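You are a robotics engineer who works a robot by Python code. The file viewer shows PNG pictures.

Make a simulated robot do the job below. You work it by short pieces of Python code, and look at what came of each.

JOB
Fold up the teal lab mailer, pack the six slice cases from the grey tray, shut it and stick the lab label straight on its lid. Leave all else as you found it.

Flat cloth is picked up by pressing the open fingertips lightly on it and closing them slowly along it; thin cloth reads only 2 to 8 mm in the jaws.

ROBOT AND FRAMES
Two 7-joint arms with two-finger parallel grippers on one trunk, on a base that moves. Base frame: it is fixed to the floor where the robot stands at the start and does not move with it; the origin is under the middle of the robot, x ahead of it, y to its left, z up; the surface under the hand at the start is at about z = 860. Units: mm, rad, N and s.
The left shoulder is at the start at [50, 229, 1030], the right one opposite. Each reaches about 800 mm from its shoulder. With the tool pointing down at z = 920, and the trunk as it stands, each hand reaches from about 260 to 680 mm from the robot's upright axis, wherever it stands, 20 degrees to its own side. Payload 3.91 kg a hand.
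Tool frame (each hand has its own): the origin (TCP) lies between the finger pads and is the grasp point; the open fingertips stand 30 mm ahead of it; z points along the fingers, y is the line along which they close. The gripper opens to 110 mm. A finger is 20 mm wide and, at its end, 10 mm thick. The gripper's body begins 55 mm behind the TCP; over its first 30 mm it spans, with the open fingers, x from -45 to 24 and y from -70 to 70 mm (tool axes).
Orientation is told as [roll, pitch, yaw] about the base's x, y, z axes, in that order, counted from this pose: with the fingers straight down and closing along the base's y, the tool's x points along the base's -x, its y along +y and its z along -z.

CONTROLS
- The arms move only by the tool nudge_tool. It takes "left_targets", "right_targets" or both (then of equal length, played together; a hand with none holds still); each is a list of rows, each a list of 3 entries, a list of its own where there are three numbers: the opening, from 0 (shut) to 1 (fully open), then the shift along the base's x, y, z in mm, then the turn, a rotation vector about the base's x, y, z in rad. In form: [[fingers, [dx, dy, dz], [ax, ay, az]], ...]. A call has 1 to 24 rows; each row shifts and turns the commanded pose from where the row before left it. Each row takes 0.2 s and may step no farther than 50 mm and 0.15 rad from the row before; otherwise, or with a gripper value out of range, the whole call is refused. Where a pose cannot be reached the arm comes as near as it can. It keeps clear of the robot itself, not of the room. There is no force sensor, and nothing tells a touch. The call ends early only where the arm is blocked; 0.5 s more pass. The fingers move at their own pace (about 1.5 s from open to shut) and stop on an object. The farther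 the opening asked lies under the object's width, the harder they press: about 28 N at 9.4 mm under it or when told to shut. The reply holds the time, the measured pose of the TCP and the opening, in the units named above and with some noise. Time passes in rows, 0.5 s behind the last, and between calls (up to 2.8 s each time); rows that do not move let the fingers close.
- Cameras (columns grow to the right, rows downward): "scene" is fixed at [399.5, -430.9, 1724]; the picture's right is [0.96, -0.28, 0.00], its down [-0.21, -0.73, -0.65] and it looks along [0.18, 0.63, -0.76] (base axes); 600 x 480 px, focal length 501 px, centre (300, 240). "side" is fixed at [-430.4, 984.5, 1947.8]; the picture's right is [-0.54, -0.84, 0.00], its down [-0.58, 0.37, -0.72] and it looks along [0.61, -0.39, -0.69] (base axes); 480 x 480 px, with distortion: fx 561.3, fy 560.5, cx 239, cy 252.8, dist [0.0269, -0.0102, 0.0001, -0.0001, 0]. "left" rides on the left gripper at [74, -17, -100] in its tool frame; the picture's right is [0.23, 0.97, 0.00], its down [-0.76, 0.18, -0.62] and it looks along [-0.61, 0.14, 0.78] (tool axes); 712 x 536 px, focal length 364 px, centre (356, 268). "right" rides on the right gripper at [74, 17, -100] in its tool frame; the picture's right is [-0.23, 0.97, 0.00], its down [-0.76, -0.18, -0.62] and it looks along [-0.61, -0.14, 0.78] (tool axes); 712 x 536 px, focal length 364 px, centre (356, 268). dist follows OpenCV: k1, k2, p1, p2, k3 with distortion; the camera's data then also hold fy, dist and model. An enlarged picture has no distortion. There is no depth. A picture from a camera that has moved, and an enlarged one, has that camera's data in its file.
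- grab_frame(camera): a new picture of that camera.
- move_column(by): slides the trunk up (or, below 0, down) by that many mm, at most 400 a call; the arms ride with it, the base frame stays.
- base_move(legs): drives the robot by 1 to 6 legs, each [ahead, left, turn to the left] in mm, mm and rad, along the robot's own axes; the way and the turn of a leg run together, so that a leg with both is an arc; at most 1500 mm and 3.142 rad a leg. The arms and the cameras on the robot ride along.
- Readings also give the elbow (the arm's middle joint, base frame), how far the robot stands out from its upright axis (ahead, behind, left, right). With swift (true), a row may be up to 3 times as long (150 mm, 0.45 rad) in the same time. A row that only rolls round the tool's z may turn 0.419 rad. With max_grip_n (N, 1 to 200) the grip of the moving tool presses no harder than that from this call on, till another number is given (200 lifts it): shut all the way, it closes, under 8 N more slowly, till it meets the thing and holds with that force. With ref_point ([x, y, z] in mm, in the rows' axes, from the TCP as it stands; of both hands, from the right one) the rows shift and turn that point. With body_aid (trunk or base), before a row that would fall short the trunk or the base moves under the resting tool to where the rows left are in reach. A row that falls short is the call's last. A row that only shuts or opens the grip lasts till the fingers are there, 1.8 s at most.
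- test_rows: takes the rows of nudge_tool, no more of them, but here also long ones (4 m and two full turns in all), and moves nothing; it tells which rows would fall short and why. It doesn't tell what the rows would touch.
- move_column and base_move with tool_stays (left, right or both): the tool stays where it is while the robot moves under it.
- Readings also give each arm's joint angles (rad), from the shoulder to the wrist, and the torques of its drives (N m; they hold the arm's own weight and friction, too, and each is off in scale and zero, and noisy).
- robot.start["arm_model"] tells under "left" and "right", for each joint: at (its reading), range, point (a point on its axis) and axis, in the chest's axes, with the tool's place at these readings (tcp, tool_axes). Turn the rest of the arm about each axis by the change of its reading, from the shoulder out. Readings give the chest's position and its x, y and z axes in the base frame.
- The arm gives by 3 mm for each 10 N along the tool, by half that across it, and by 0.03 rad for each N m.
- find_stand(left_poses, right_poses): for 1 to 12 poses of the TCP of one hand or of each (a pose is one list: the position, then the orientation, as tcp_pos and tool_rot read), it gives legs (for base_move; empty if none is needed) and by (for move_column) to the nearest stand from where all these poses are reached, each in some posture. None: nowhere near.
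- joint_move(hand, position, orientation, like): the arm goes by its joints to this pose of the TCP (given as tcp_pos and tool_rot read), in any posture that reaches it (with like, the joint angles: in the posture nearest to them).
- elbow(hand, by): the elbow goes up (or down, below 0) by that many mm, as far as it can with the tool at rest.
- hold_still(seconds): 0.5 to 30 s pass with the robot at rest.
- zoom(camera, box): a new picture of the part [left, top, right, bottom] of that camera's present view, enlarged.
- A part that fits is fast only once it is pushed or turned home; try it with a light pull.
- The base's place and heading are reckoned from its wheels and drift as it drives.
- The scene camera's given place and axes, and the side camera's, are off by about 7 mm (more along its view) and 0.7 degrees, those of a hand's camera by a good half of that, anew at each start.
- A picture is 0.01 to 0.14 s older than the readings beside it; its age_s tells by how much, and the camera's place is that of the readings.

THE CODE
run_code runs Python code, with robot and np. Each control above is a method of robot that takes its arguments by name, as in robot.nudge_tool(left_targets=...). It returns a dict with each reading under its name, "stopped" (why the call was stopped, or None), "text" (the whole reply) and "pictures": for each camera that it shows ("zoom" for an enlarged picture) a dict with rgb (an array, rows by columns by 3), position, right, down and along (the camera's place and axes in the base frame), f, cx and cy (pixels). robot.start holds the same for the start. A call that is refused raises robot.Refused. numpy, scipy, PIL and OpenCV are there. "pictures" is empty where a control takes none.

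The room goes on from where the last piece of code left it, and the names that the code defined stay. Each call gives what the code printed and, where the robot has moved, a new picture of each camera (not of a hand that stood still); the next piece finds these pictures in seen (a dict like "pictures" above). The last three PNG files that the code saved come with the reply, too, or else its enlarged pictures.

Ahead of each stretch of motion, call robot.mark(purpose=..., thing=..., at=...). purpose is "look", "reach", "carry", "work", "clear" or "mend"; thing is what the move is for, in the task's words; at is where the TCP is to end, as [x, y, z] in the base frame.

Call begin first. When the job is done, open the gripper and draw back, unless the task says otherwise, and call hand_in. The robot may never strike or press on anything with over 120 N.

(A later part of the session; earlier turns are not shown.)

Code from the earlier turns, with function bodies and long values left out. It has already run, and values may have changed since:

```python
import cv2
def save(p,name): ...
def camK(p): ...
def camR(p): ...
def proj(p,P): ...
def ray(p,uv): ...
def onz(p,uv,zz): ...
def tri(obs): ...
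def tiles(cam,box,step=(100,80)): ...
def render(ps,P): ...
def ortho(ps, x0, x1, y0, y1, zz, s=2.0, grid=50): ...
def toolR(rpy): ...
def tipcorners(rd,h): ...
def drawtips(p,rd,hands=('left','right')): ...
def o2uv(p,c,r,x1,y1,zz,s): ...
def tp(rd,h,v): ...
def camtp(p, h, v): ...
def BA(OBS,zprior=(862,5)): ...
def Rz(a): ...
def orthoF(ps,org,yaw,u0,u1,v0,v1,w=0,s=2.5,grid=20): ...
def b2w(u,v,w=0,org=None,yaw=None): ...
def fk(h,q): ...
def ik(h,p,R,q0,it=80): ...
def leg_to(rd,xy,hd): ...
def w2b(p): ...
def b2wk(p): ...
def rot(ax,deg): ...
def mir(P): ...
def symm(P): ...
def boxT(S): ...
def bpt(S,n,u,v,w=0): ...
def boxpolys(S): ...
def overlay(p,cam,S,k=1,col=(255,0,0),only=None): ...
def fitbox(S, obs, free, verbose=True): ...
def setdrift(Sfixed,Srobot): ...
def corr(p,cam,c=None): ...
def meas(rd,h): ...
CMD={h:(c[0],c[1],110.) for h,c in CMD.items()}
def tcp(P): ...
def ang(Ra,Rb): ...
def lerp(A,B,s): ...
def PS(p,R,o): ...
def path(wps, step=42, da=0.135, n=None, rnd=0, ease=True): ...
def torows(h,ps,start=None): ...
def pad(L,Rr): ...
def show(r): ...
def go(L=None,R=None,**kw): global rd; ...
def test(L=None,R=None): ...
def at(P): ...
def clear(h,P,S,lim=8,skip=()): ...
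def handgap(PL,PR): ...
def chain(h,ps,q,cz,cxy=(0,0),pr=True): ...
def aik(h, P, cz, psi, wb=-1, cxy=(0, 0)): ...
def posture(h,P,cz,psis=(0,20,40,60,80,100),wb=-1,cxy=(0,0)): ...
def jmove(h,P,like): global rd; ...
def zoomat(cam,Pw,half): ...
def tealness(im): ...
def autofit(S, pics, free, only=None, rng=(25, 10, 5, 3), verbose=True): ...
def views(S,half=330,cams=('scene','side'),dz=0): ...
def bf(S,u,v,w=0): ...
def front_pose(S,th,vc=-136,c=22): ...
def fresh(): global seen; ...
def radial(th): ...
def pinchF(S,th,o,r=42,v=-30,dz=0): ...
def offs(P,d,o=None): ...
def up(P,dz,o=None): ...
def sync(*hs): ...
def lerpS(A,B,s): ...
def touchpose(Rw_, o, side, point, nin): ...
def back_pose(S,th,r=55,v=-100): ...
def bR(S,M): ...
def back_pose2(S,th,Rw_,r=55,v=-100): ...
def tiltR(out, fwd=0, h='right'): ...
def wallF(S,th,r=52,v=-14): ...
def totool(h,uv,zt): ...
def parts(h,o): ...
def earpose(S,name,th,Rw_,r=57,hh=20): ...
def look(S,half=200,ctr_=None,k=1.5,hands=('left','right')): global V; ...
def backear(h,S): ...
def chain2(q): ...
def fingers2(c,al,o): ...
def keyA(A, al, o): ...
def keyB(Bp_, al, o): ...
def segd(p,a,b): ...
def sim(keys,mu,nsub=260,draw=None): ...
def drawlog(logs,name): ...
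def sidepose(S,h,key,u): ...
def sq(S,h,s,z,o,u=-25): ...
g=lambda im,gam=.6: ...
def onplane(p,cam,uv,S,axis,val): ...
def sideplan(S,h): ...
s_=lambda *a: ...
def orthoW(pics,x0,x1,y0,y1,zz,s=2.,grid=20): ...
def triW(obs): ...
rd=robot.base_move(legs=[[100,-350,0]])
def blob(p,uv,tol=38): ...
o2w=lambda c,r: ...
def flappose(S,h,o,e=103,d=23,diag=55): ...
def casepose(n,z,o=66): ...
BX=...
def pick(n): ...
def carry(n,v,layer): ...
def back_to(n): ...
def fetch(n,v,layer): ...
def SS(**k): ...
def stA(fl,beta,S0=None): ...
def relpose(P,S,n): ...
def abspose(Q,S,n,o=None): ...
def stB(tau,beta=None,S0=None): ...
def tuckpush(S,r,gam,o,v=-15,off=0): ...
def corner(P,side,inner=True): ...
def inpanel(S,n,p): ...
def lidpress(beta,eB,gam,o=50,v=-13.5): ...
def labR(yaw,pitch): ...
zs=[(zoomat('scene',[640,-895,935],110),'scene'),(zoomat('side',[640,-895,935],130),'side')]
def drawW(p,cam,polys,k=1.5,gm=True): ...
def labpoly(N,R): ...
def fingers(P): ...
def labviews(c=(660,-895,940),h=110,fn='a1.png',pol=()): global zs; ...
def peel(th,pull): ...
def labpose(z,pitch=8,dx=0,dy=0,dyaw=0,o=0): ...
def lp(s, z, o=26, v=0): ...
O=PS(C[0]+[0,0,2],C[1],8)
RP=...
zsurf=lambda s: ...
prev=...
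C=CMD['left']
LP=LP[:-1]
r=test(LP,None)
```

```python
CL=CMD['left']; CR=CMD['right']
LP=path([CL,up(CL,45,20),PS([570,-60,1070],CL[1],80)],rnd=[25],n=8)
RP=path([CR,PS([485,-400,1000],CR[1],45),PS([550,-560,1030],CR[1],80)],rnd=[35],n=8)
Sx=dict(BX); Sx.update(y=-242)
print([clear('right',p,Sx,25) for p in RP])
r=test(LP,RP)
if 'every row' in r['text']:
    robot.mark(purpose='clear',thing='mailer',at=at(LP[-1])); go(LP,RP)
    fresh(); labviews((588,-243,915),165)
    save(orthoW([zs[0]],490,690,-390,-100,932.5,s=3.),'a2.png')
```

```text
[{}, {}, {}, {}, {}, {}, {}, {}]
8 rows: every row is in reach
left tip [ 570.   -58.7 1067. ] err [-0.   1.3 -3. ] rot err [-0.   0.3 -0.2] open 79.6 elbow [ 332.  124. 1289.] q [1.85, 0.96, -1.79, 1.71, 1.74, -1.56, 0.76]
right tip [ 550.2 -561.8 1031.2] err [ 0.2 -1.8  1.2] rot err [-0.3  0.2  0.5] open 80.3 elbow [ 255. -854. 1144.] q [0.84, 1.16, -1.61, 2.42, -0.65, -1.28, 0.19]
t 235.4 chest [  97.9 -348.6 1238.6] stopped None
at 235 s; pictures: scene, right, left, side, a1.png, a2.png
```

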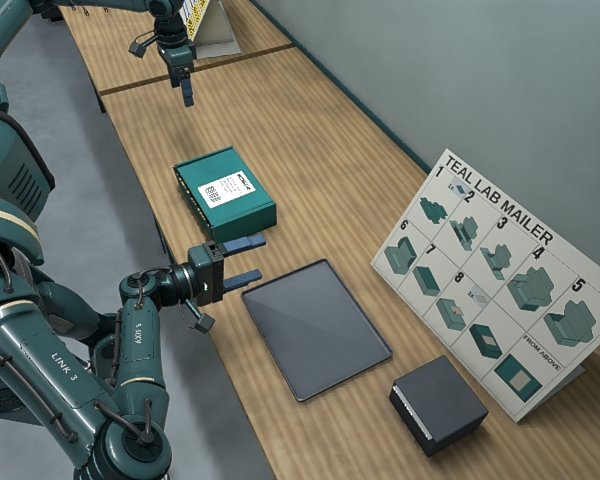

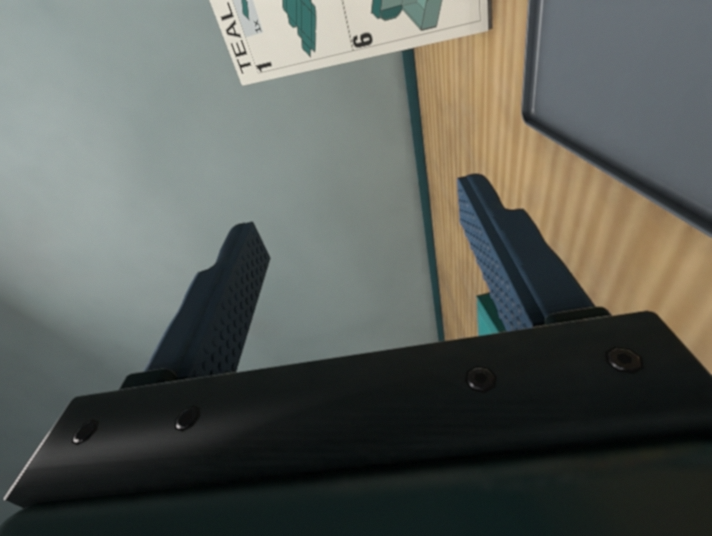

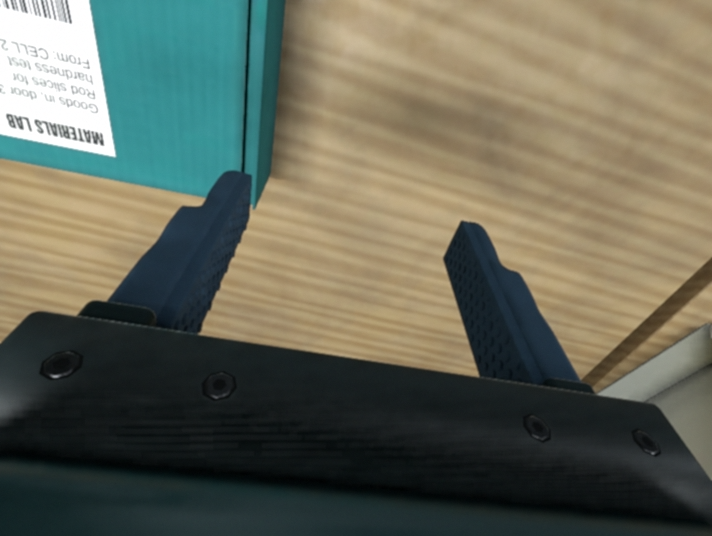

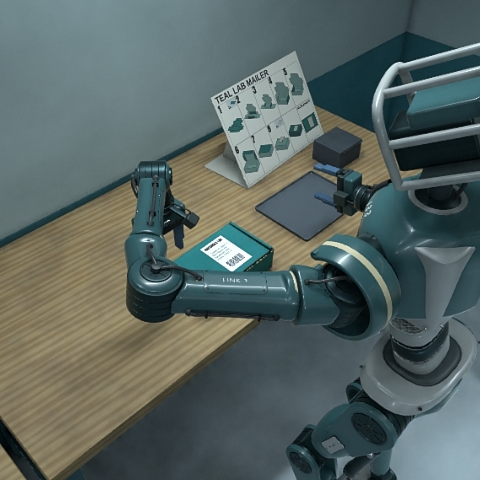

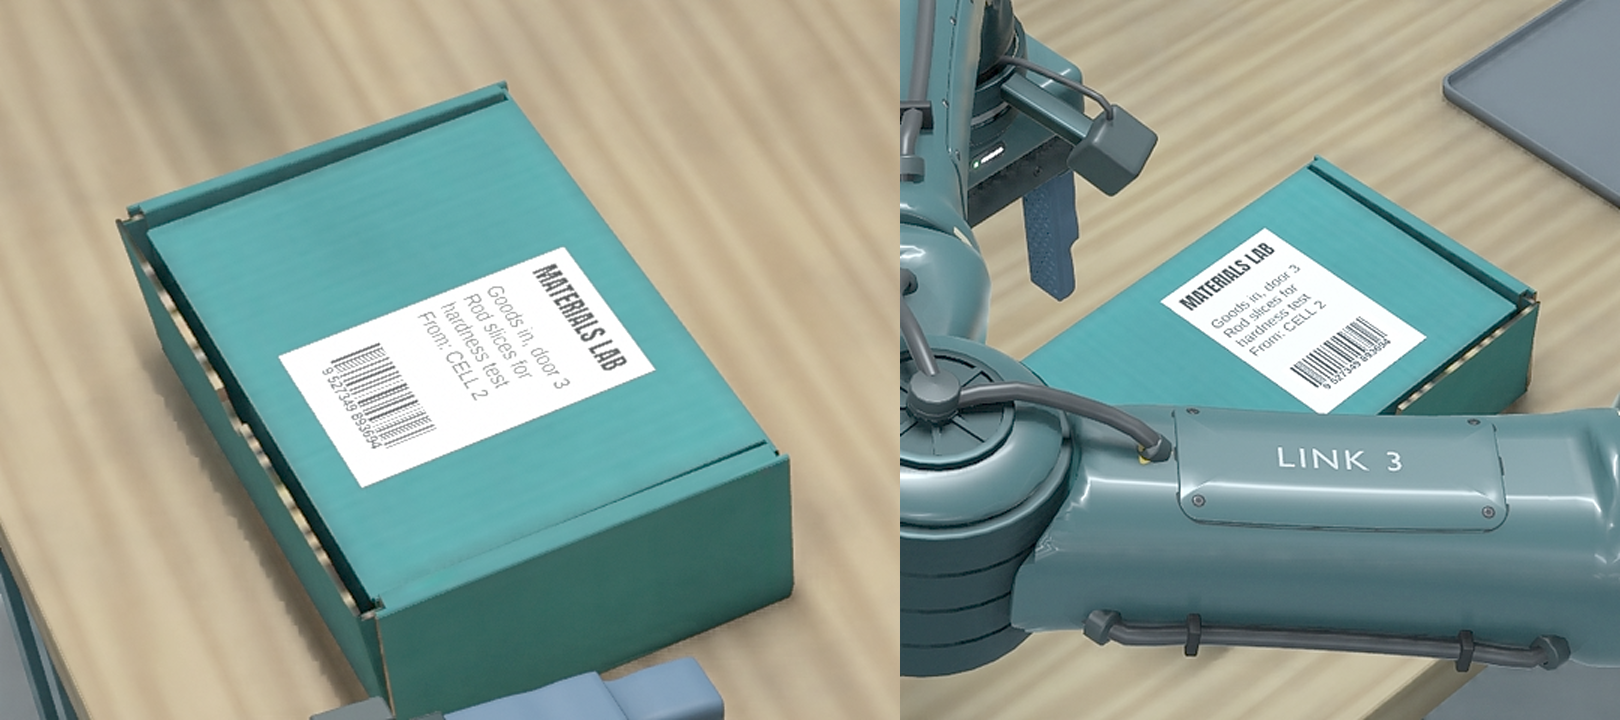

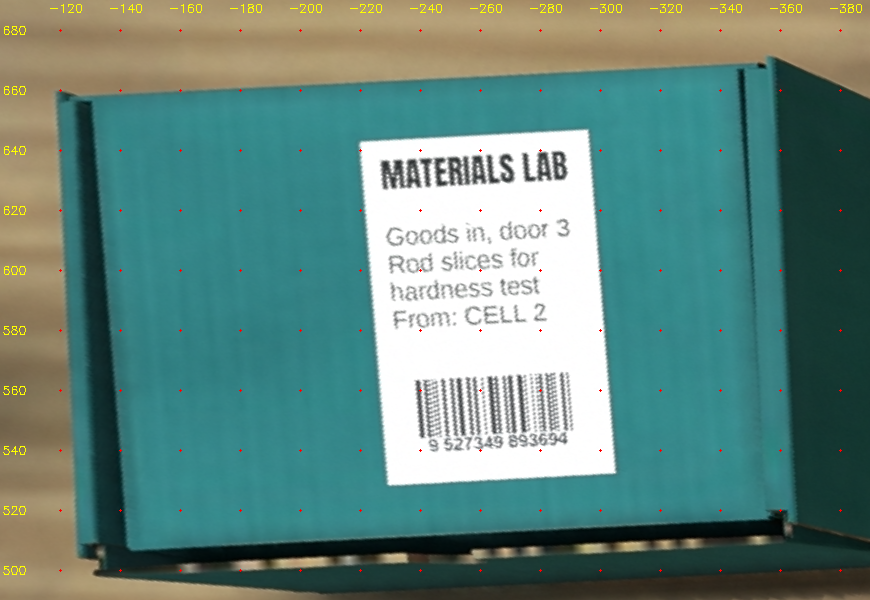

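```python
a=zoomat('scene',[588,-243,915],165)
robot.hold_still(seconds=2)
b=zoomat('scene',[588,-243,915],165)
d=np.abs(cv2.GaussianBlur(a['rgb'].astype(float),(0,0),2)-cv2.GaussianBlur(b['rgb'].astype(float),(0,0),2)).max(2); print('change after waiting',d.max().round(1),(d>15).sum())
now=robot.grab_frame(camera='scene')['pictures']['scene']['rgb']; st=robot.start['pictures']['scene']['rgb']
save(cv2.resize(np.hstack([st,now]),None,fx=1.5,fy=1.5,interpolation=cv2.INTER_CUBIC),'a1.png')
(ps,_),(pd,_)=zs
for nm,u,v in[('label far L',(565,247),(1161,303)),('label far R',(655,370),(1264,228)),('label near R',(361,488),(1427,337))]:
    print(nm,triW([(ps,'scene',np.array(u)/1.5),(pd,'side',(np.array(v)-[900,0])/1.5)]))
ang_=lambda p,q: np.degrees(np.arctan2(p[1]-q[1],q[0]-p[0]))
print('label edges',ang_((360,142),(589,130)).round(1),ang_((388,486),(616,473)).round(1),'lid edges',ang_((92,96),(742,65)).round(1),ang_((128,550),(765,521)).round(1))
```

```text
change after waiting 17.5 50
label far L (array([ 642. , -222.8,  934. ]), array([0.7, 0.7]))
label far R (array([ 646.1, -298.5,  934.6]), array([0., 0.]))
label near R (array([ 532.2, -304.7,  931.6]), array([0.2, 0.2]))
label edges 3.0 3.3 lid edges 2.7 2.6
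at 237 s; pictures: scene, side, a1.png
```

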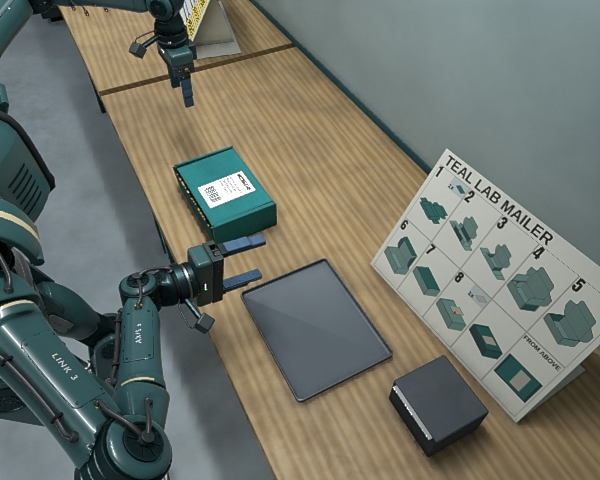

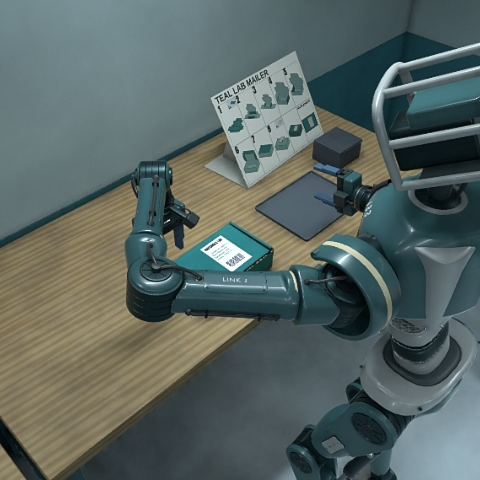

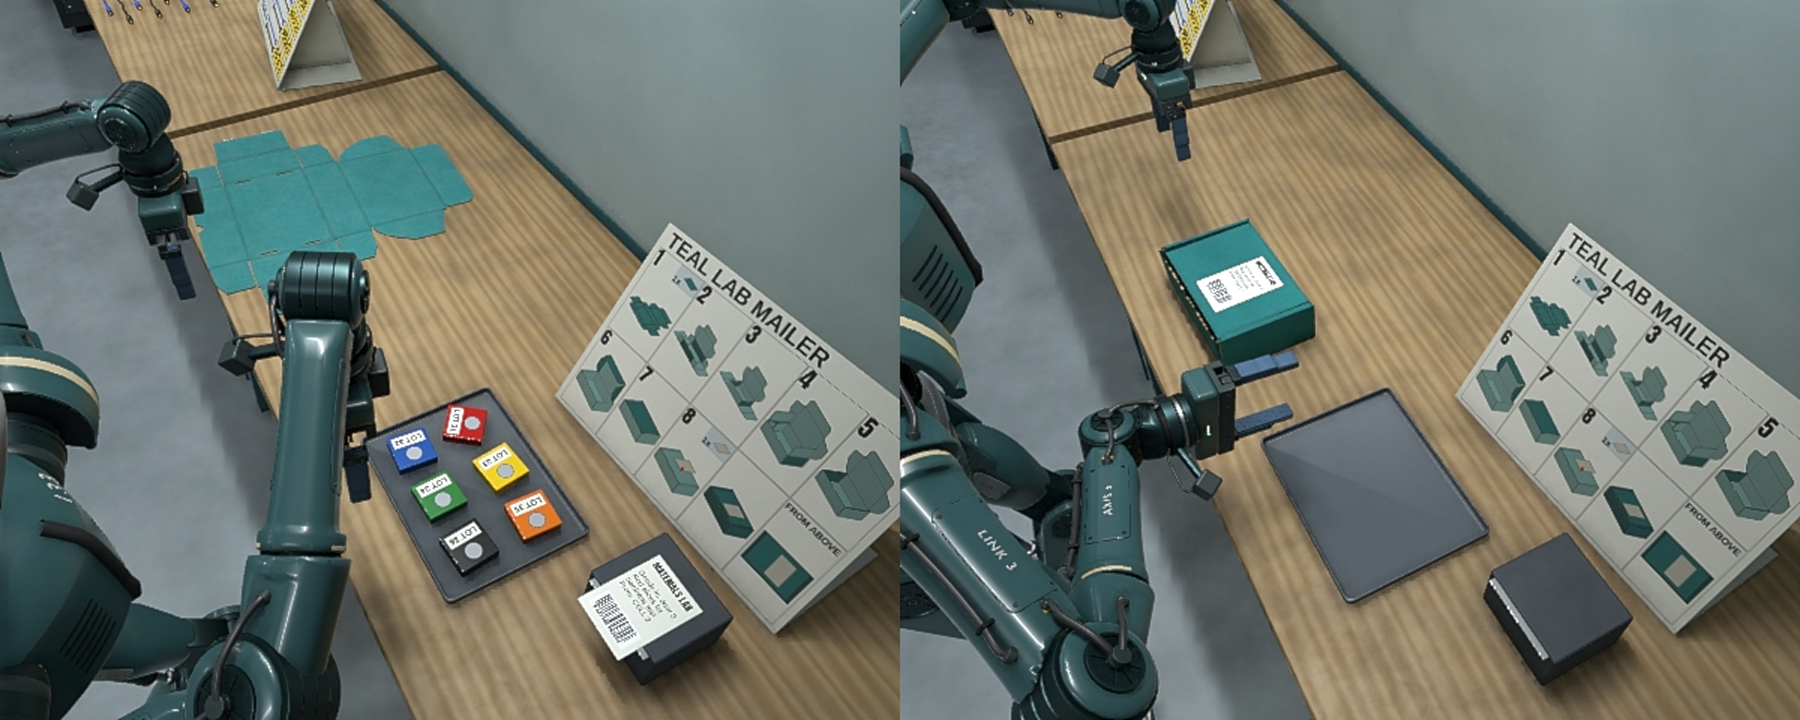

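```python
ys,xs=np.nonzero(d>12); print(xs.min(),xs.max(),ys.min(),ys.max())
save(np.hstack([b['rgb'],cv2.cvtColor((d*12).clip(0,255).astype(np.uint8),cv2.COLOR_GRAY2RGB)]),'a1.png')
```

```text
206 483 448 479
at 237 s; pictures: a1.png
```

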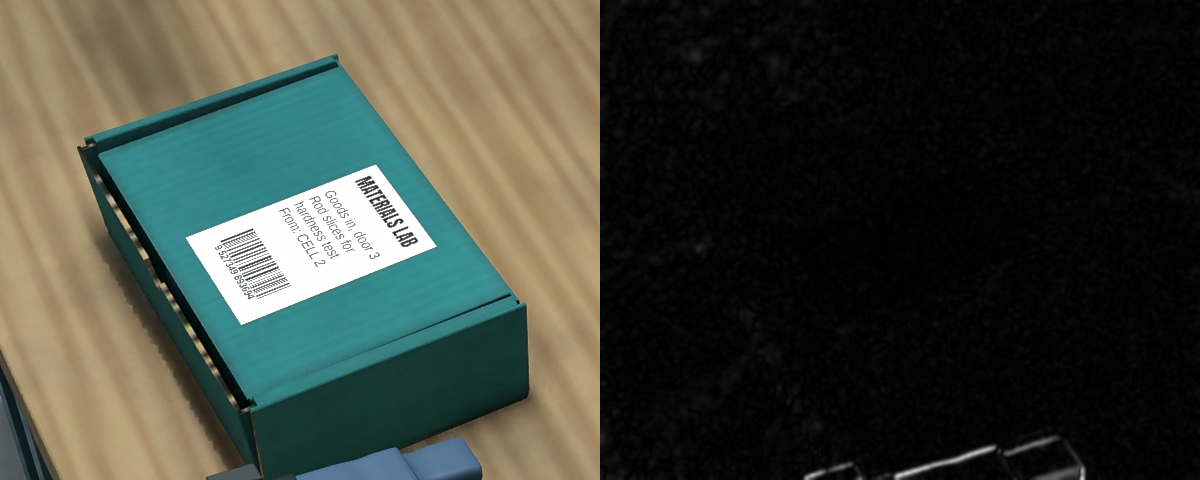

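Request:
hand_in()

```text
Handed in.
```

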